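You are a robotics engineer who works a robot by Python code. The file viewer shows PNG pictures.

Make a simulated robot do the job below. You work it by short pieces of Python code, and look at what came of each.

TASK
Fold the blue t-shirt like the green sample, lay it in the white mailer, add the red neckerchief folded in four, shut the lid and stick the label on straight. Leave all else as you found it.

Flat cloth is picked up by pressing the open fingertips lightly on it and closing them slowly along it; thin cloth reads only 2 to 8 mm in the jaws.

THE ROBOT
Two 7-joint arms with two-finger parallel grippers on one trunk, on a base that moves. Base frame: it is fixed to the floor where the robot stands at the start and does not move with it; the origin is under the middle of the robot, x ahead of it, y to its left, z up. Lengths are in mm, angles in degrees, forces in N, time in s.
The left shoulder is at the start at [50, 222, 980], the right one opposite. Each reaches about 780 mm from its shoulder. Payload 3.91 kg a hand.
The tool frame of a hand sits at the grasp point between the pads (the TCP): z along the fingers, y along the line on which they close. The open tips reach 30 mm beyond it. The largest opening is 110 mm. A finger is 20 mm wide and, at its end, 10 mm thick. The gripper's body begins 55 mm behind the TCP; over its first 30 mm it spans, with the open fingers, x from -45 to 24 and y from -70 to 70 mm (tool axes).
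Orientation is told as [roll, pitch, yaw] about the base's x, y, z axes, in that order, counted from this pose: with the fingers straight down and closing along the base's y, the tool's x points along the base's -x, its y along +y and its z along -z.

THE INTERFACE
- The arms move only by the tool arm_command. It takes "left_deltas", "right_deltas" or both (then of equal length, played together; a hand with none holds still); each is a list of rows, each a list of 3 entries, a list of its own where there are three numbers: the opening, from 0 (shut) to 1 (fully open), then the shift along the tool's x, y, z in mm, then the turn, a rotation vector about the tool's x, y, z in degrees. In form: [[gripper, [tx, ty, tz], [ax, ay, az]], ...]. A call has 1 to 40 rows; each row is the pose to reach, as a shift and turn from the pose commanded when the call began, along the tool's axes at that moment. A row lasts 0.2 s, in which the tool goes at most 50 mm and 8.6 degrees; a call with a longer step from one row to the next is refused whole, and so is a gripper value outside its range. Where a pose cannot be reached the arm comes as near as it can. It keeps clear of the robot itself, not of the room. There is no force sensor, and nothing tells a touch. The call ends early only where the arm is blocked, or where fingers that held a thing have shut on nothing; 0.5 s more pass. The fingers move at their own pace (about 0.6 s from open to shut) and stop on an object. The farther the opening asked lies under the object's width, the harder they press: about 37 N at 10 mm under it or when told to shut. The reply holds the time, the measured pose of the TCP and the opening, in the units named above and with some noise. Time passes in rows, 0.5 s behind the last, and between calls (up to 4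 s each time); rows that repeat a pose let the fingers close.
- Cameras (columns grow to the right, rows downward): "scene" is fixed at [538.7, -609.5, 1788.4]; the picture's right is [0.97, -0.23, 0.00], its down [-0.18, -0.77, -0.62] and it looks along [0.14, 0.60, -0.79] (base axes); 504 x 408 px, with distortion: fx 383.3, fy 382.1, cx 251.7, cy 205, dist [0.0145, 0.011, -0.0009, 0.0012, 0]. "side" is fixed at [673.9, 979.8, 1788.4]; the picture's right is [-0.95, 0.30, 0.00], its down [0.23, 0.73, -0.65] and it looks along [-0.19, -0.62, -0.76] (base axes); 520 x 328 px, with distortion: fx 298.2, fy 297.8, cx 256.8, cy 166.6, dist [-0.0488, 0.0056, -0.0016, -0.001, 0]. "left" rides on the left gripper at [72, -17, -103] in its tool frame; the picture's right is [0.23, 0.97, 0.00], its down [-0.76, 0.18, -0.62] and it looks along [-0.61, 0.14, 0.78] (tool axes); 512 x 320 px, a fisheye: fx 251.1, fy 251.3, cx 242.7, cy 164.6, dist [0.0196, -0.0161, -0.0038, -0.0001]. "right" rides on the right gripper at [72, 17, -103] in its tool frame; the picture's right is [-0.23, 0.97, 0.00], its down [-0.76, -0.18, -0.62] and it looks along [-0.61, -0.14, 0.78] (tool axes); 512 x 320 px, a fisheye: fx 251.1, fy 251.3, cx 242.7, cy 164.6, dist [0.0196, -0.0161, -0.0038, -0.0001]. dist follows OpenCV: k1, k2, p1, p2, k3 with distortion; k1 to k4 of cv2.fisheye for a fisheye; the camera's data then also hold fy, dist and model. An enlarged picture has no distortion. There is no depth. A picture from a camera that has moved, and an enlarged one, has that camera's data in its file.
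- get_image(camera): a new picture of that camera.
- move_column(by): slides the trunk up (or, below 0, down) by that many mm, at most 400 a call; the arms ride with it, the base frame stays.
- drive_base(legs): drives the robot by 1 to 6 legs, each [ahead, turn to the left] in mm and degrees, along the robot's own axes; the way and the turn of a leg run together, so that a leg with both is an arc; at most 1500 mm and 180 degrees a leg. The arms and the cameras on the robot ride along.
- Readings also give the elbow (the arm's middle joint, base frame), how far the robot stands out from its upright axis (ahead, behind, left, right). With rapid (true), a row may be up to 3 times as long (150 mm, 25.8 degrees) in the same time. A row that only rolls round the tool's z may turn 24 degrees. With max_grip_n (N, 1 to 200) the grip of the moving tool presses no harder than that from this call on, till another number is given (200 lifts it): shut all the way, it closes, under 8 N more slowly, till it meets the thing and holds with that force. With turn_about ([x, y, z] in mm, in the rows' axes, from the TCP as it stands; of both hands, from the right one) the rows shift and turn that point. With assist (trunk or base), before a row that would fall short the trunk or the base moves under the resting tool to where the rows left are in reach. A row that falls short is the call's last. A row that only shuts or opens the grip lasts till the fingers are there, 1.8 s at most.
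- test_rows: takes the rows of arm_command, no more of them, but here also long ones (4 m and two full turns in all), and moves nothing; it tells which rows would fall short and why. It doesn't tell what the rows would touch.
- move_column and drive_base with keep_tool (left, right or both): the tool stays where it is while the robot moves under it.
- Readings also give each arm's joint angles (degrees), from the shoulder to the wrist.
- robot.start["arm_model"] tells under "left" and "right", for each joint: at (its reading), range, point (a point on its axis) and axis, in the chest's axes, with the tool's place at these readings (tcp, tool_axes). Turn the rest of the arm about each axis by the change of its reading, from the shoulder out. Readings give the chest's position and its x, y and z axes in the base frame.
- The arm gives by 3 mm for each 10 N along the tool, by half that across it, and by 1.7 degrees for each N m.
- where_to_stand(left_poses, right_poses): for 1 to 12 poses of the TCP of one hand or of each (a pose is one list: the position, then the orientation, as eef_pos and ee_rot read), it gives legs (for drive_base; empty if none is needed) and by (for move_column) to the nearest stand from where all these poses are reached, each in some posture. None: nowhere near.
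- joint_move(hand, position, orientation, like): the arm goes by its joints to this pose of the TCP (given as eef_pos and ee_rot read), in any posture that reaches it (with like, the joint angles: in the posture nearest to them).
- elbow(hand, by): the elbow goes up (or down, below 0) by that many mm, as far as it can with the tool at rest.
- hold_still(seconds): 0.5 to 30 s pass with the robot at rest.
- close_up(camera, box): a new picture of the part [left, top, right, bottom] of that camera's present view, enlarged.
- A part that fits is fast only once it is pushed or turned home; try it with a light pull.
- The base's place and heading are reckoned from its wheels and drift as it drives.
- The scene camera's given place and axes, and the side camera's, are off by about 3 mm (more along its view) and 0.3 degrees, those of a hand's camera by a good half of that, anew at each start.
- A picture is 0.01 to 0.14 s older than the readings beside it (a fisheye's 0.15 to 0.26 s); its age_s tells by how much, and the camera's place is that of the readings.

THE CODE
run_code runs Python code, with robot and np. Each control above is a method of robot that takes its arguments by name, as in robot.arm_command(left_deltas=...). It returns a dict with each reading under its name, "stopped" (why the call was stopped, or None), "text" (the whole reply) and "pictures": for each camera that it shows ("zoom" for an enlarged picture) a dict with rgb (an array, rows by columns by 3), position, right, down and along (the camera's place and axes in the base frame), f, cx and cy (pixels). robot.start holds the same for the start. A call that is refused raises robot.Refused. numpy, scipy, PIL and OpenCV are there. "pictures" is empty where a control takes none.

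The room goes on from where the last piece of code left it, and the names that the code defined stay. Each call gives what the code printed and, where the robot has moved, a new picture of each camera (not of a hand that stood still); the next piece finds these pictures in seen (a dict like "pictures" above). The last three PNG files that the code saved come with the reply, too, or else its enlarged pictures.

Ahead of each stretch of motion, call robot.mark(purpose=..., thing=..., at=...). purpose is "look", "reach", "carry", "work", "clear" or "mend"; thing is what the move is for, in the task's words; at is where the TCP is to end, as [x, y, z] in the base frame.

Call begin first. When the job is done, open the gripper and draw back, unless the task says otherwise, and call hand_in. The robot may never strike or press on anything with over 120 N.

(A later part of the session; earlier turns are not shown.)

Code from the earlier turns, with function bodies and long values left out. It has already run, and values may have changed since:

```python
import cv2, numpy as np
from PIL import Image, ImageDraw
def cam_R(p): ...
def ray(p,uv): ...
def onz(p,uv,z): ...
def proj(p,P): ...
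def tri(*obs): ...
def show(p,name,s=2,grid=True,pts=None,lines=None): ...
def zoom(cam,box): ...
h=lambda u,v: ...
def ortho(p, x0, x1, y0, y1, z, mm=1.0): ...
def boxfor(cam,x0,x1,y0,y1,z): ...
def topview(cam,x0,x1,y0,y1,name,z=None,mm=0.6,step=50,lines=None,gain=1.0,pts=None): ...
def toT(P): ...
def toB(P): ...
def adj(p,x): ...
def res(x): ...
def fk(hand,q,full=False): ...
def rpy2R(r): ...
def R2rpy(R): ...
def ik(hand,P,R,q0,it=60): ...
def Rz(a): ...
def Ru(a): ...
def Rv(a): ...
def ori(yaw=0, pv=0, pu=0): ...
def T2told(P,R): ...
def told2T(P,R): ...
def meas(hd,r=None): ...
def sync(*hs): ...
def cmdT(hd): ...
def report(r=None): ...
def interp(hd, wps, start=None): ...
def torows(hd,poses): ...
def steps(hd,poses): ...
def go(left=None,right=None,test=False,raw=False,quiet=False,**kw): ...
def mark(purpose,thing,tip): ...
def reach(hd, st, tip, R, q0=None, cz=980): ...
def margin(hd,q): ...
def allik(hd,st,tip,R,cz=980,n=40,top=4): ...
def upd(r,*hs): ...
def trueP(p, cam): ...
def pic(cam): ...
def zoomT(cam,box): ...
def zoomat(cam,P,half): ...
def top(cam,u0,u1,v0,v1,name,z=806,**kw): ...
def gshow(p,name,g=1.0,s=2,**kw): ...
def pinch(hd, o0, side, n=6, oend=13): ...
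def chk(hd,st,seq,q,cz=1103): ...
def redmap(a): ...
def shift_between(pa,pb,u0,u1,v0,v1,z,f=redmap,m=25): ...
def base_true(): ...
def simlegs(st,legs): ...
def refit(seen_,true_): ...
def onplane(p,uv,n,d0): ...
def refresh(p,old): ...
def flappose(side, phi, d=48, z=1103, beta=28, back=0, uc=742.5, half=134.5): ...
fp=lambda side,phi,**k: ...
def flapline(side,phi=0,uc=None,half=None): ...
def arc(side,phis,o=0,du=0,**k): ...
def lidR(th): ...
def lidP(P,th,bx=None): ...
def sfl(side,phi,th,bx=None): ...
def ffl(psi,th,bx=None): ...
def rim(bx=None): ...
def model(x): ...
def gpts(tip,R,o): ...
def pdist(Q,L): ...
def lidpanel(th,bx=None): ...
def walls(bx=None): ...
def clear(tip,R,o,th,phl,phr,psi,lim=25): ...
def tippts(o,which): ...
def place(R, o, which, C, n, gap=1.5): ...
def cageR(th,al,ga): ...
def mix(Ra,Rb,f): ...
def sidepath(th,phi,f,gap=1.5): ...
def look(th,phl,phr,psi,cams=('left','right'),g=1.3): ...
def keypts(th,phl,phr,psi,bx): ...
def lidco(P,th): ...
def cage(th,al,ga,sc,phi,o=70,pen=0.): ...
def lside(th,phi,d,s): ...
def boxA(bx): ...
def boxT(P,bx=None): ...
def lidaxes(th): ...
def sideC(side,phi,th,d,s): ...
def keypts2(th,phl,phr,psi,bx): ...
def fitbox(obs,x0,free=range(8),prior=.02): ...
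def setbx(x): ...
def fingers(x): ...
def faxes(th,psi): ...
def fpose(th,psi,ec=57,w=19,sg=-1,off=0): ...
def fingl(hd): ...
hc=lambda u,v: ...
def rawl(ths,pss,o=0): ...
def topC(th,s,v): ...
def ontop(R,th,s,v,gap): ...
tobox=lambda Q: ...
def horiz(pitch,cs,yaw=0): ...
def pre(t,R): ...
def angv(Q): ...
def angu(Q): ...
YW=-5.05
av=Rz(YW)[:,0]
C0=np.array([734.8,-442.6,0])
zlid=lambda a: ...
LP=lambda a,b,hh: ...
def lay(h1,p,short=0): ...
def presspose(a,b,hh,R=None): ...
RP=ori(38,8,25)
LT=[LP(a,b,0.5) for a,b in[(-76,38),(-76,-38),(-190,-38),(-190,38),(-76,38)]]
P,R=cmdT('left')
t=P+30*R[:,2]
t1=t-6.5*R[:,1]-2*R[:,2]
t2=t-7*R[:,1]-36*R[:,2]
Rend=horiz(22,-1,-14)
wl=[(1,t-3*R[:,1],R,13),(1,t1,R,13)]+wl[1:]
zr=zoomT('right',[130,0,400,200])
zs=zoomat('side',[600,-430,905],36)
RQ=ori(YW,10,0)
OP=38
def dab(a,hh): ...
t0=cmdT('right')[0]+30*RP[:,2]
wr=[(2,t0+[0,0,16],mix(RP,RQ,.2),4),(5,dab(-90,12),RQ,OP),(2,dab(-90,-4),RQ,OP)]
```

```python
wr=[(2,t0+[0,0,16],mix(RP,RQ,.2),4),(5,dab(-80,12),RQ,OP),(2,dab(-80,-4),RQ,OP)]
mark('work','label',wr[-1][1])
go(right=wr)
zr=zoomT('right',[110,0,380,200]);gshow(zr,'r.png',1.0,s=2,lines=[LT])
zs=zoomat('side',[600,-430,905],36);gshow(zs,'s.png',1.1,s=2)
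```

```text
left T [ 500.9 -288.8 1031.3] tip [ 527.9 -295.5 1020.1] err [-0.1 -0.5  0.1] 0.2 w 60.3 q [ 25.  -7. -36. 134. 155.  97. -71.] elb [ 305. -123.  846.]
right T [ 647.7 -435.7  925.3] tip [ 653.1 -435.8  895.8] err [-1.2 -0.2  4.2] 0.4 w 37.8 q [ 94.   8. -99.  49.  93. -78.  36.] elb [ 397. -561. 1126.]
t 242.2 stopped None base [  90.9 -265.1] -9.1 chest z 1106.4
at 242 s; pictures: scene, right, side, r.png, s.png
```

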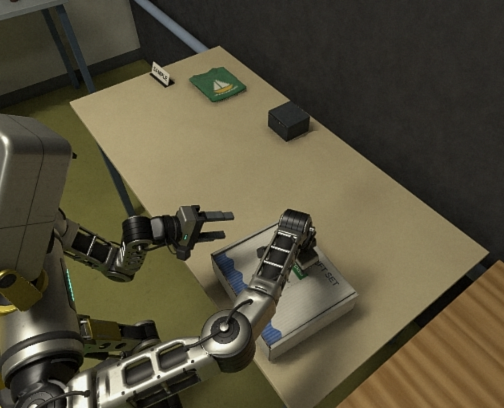

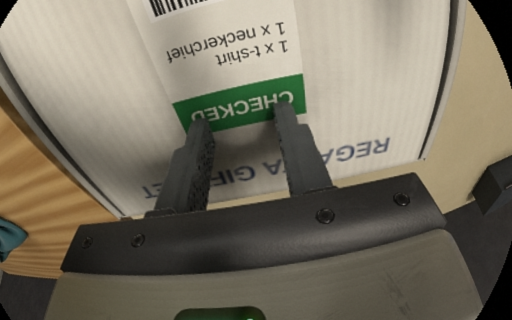

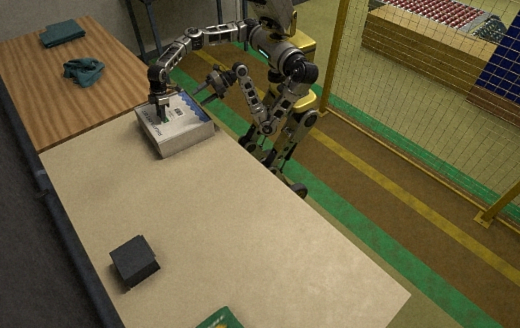

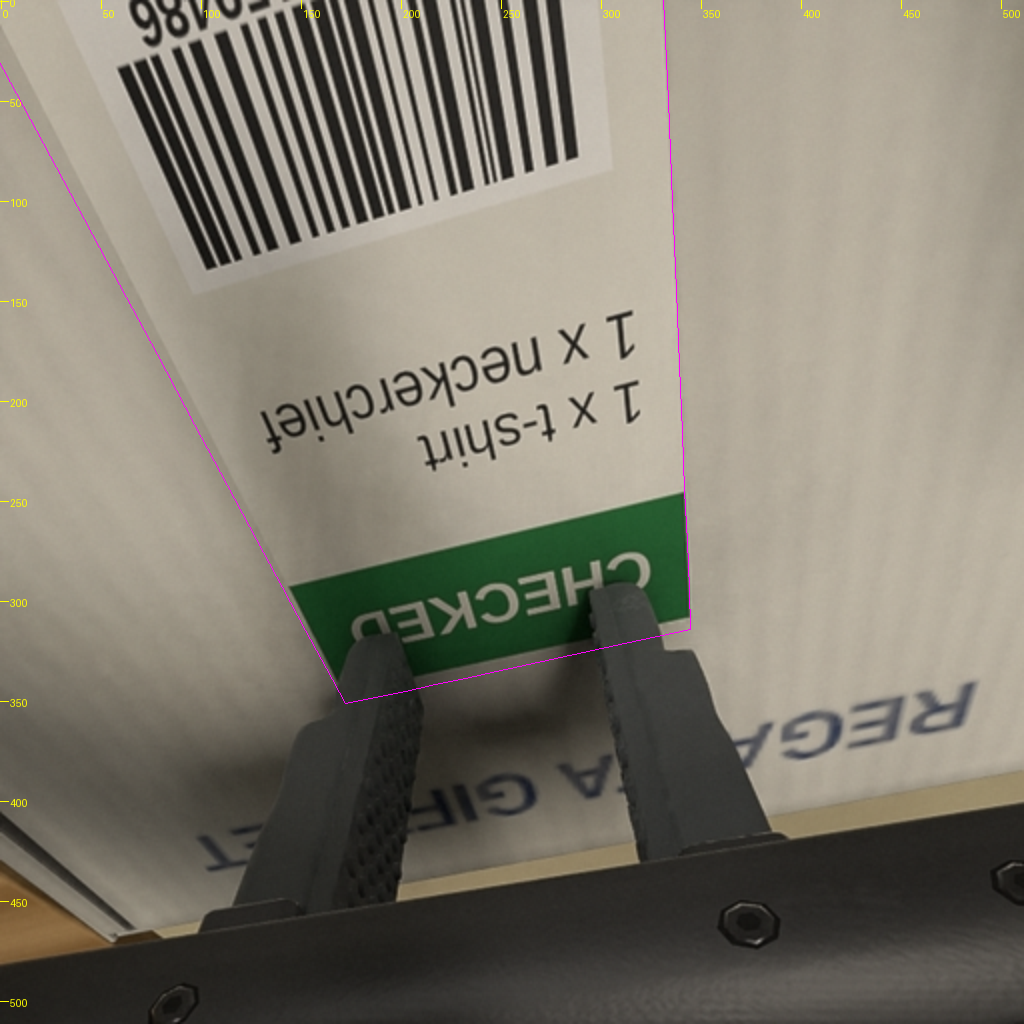

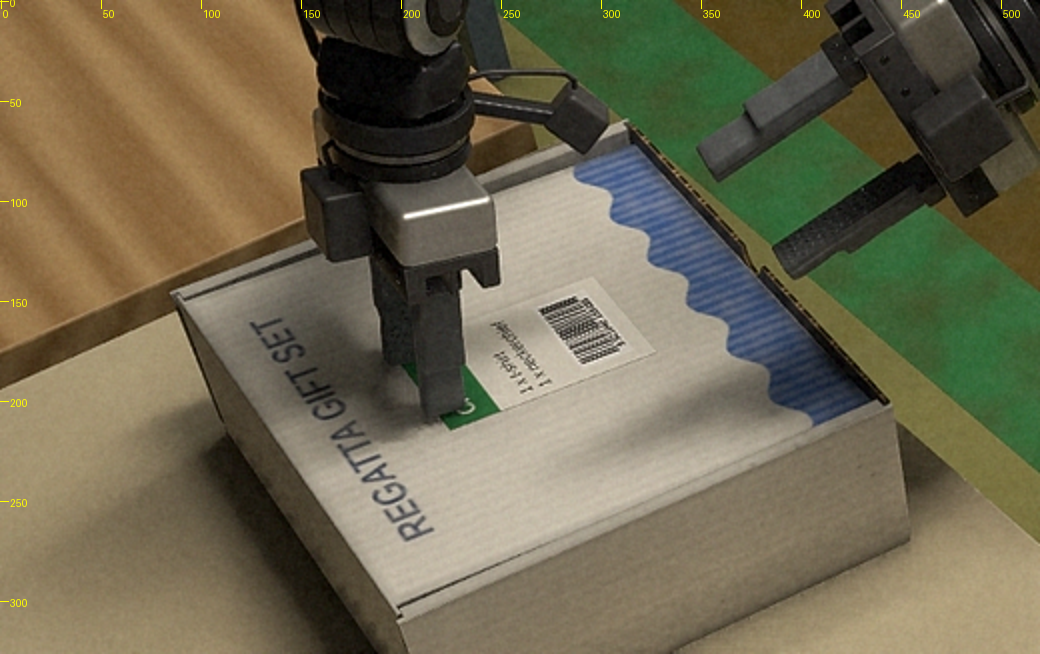

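```python
for a0,a1 in[(-80,-124),(-124,-168)]:
    wr=[(1,dab(a0-1,9),RQ,OP),(2,dab(a1+1,9),RQ,OP),(2,dab(a1,-4),RQ,OP)]
    mark('work','label',wr[-1][1])
    go(right=wr)
zr=zoomT('right',[110,0,380,200]);gshow(zr,'r.png',1.0,s=2,lines=[LT])
zs=zoomat('side',[600,-430,905],36);gshow(zs,'s.png',1.1,s=2)
```

```text
left T [ 501.3 -289.  1031. ] tip [ 528.3 -295.7 1019.8] err [ 0.3 -0.7 -0.2] 0.2 w 60.3 q [ 24.  -7. -37. 134. 155.  96. -71.] elb [ 304. -123.  847.]
right T [ 604.4 -432.1  923.7] tip [ 609.8 -432.3  894.2] err [-0.7 -0.5  3.9] 0.5 w 37.8 q [  97.   16. -101.   69.   92.  -76.   48.] elb [ 384. -602. 1138.]
t 243.7 stopped None base [  90.9 -265.1] -9.1 chest z 1107.5
left T [ 501.2 -288.8 1031.1] tip [ 528.2 -295.6 1019.9] err [ 0.2 -0.6 -0.1] 0.2 w 60.3 q [ 24.  -7. -37. 134. 155.  96. -71.] elb [ 305. -122.  847.]
right T [ 560.9 -427.7  922.2] tip [ 566.3 -427.7  892.7] err [-0.4  0.2  3.7] 0.5 w 37.8 q [  99.   22. -102.   84.   91.  -75.   57.] elb [ 370. -629. 1146.]
t 245.0 stopped None base [  90.9 -265.1] -9.1 chest z 1107.8
at 245 s; pictures: scene, right, side, r.png, s.png
```

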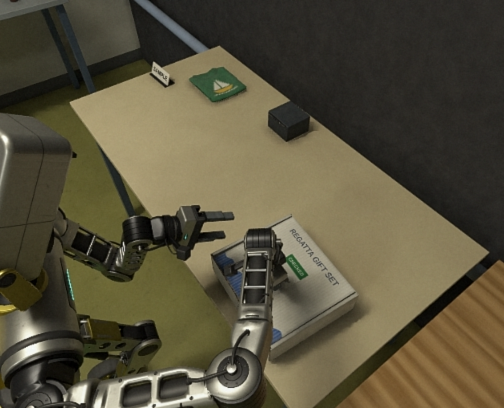

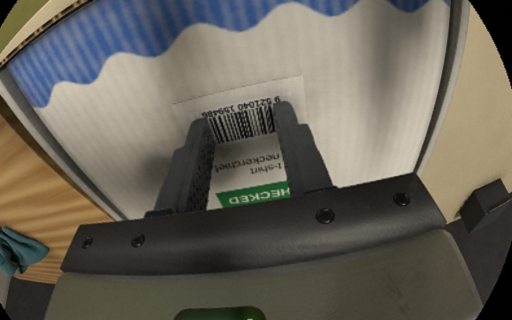

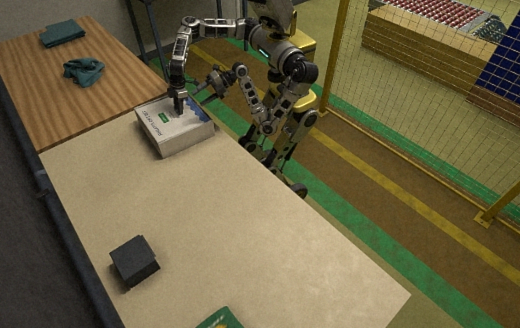

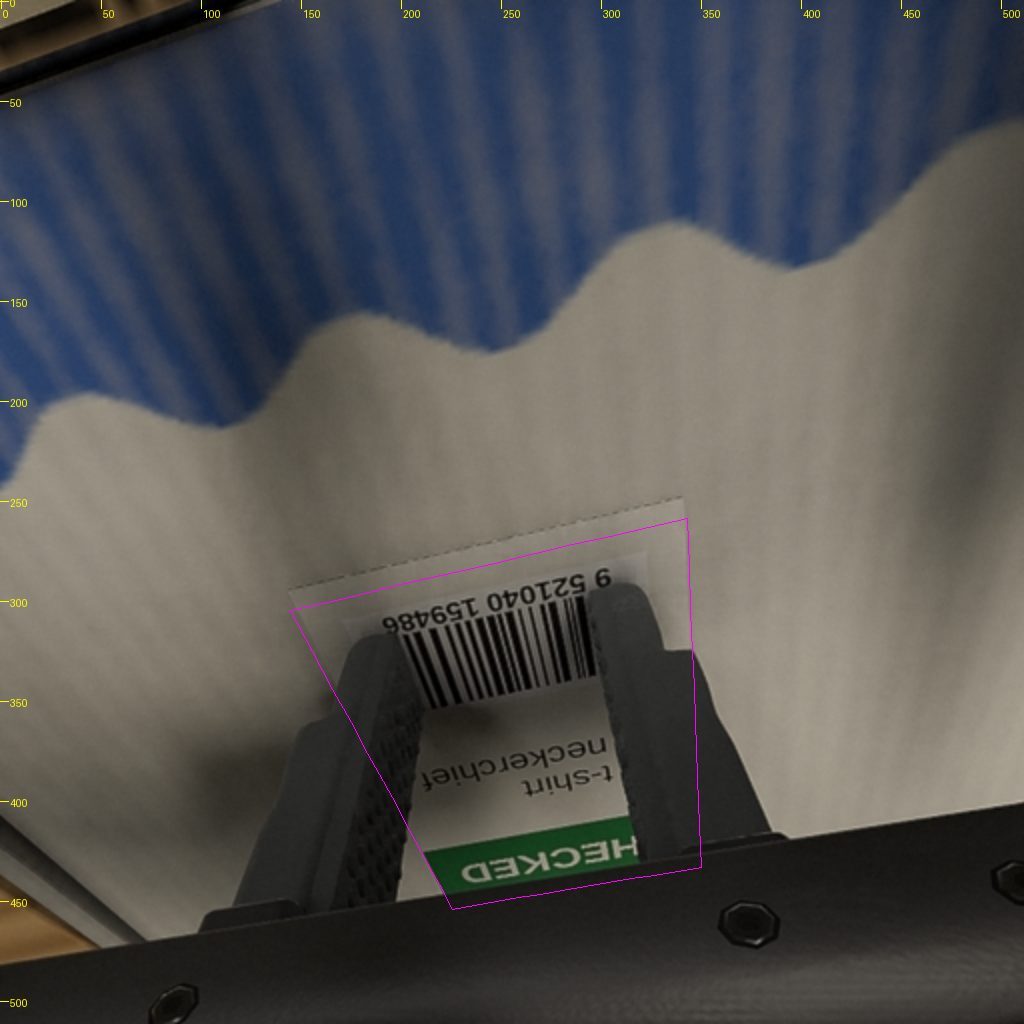

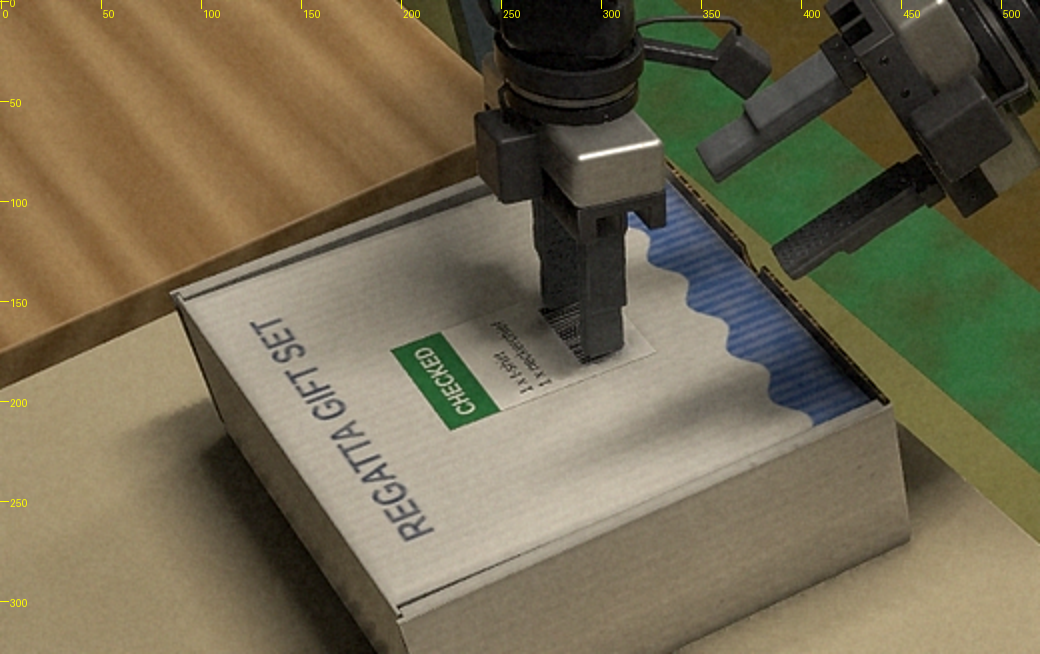

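```python
wr=[(2,dab(-170,30),RQ,OP),(5,[525,-540,1035],RQ,65),(2,[520,-560,1050],RQ,70)]
mark('clear','label',wr[-1][1])
go(right=wr)
zr=zoomT('right',[200,0,460,230]);gshow(zr,'r.png',1.0,s=2)
zs=zoomat('side',[600,-430,880],44);gshow(zs,'s.png',1.1,s=2)
top('side',430,780,-620,-240,'l.png',894,0.4,50,1.1)
```

```text
left T [ 501.6 -288.9 1030.7] tip [ 528.6 -295.6 1019.5] err [ 0.6 -0.6 -0.5] 0.2 w 60.3 q [ 24.  -7. -37. 134. 155.  96. -71.] elb [ 305. -122.  847.]
right T [ 514.9 -559.6 1078.8] tip [ 520.2 -559.6 1049.3] err [ 0.1  0.4 -0.7] 0.2 w 70.2 q [113.  43. -94.  88. 101. -94.  41.] elb [ 289. -711. 1199.]
t 247.8 stopped None base [  90.9 -265.1] -9.1 chest z 1108.0
Traceback (most recent call last):
  File "code146", line 7, in <module>
    top('side',430,780,-620,-240,'l.png',894,0.4,50,1.1)
    ~~~^^^^^^^^^^^^^^^^^^^^^^^^^^^^^^^^^^^^^^^^^^^^^^^^^
TypeError: top() takes from 6 to 7 positional arguments but 10 were given
at 248 s; pictures: scene, right, side, r.png, s.png
```

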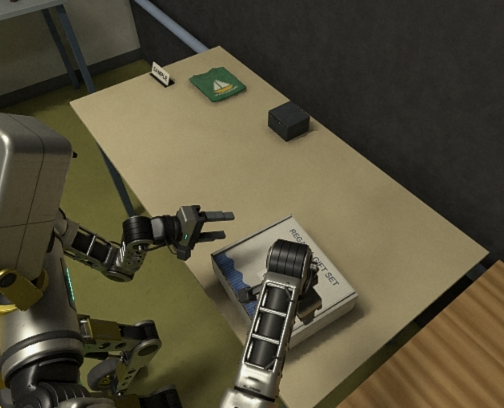

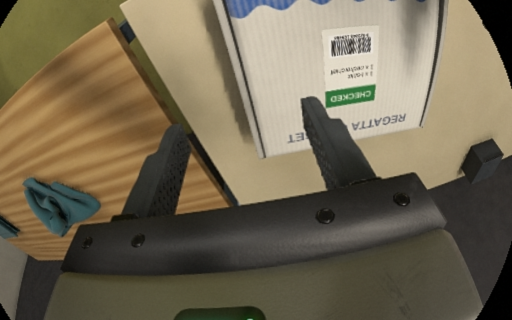

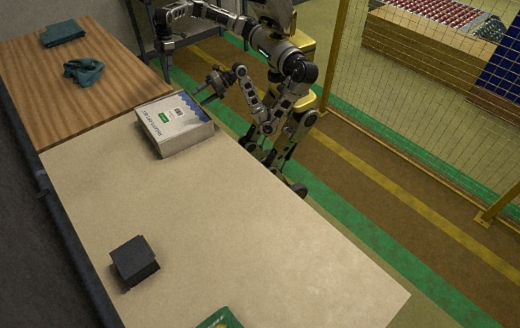

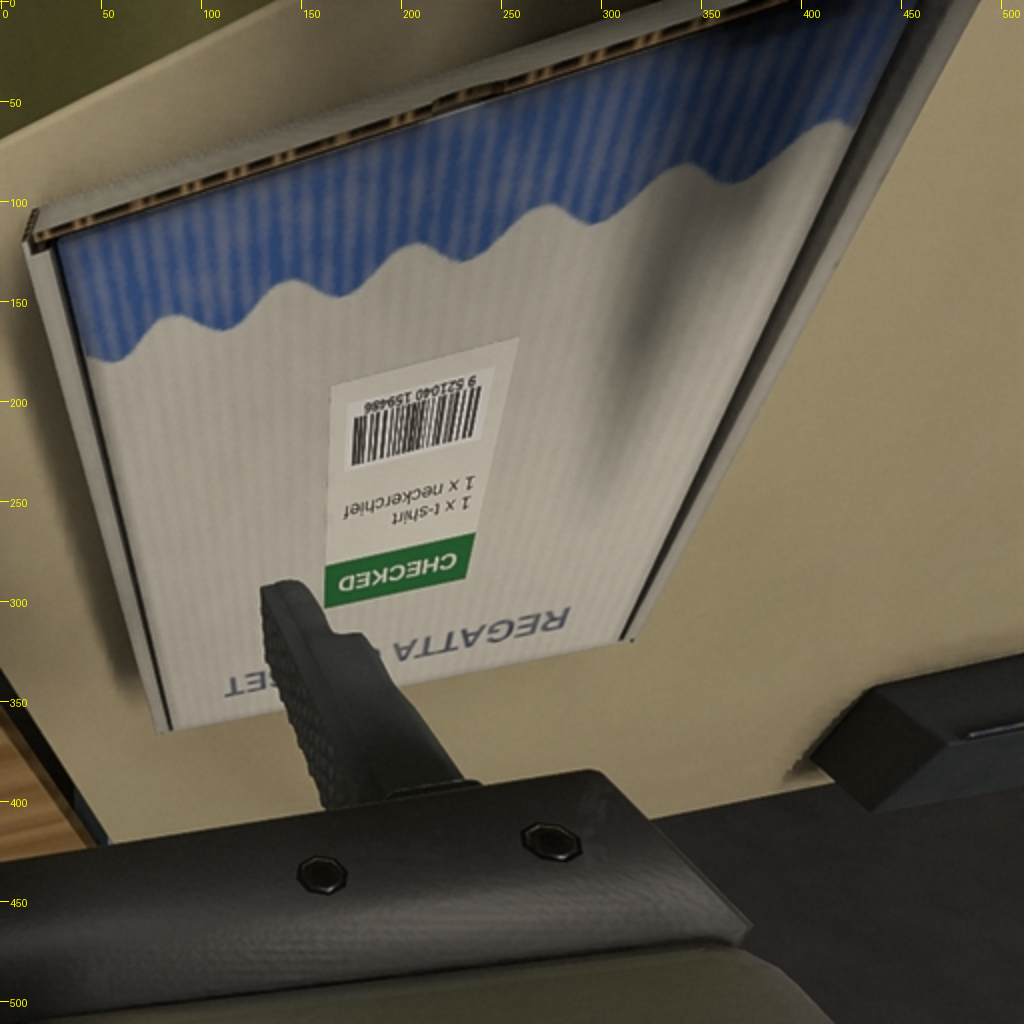

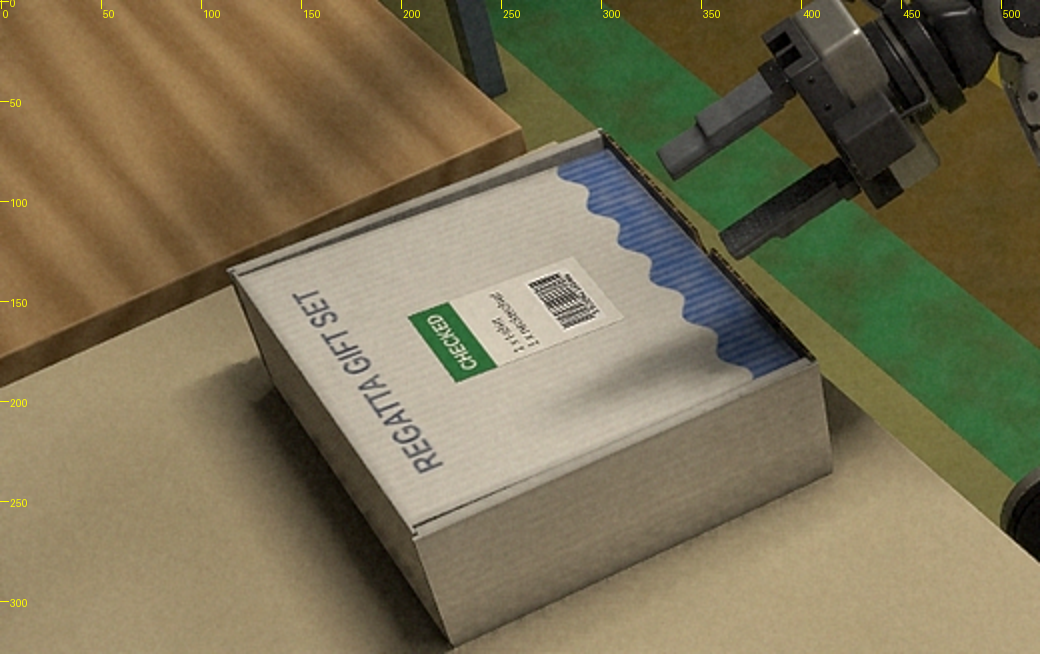

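```python
nrm=np.array([-0.03,0,1.]);nrm/=np.linalg.norm(nrm);dd=np.array([734,-442,895.8])@nrm
Lq=onplane(zr,[h(331,387),h(519,337),h(466,577),h(325,608)],nrm,dd);Bq=onz(zr,[h(22,243),h(160,733),h(636,640)],895.8)
print(Lq.round(1),Bq.round(1))
print('label',angv(Lq[[0,1]]),angv(Lq[[2,3]]),angu(Lq[[1,2]]),angu(Lq[[0,3]]),'box',angu(Bq[[0,1]]),angv(Bq[[1,2]]))
cb=(Bq[0]+Bq[2])/2;print('box centre',cb.round(1),'shift',(cb[:2]-[611.5,-438]).round(1),'label off centre',(Lq.mean(0)-cb)[:2].round(1))
print('wave crest z',tri((zr,h(112,363)),(zs,h(558,176))))
a=np.asarray(robot.start['pictures']['scene']['rgb']);b=np.asarray(robot.get_image(camera='scene')['pictures']['scene']['rgb'])
Image.fromarray(np.hstack([a[30:170,130:340],b[30:170,130:340]]).astype(np.uint8)).resize((1260,420),Image.BICUBIC).save('s.png')
a=np.asarray(robot.start['pictures']['side']['rgb']);b=np.asarray(robot.get_image(camera='side')['pictures']['side']['rgb'])
Image.fromarray(np.hstack([a[:,:300],b[:,:300]]).astype(np.uint8)).resize((1200,656),Image.BICUBIC).save('l.png')
```

```text
[[ 541.8 -462.9  890. ]
 [ 548.2 -387.8  890.2]
 [ 661.1 -397.3  893.6]
 [ 655.  -472.6  893.4]] [[ 456.7 -566.8  895.8]
 [ 718.4 -586.6  895.8]
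 [ 744.4 -291.6  895.8]]
label -4.89 -4.63 -4.79 -4.9 box -4.31 -5.03
box centre [ 600.5 -429.2  895.8] shift [-11.    8.8] label off centre [ 1.  -0.9]
wave crest z (array([ 504.3, -549.1,  887.6]), [0.6, 0.6])
at 248 s; pictures: s.png, l.png
```

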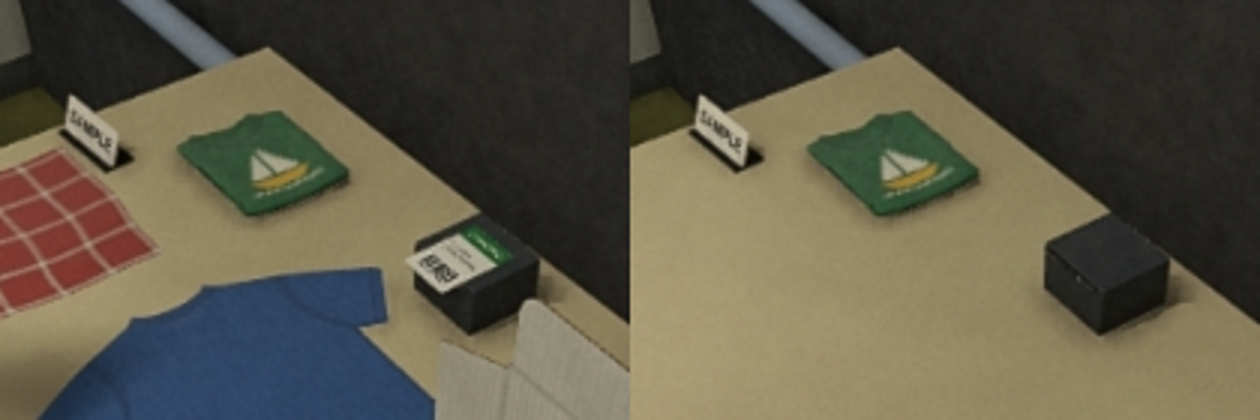

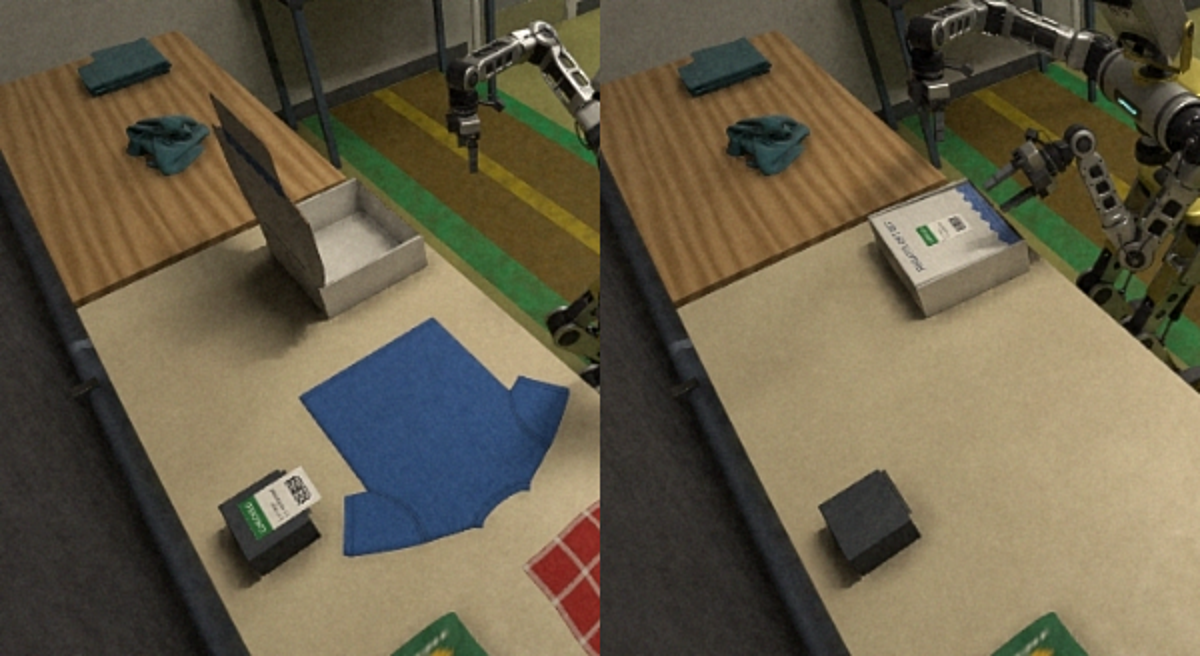

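Request:
hand_in()

```text
Handed in.
```

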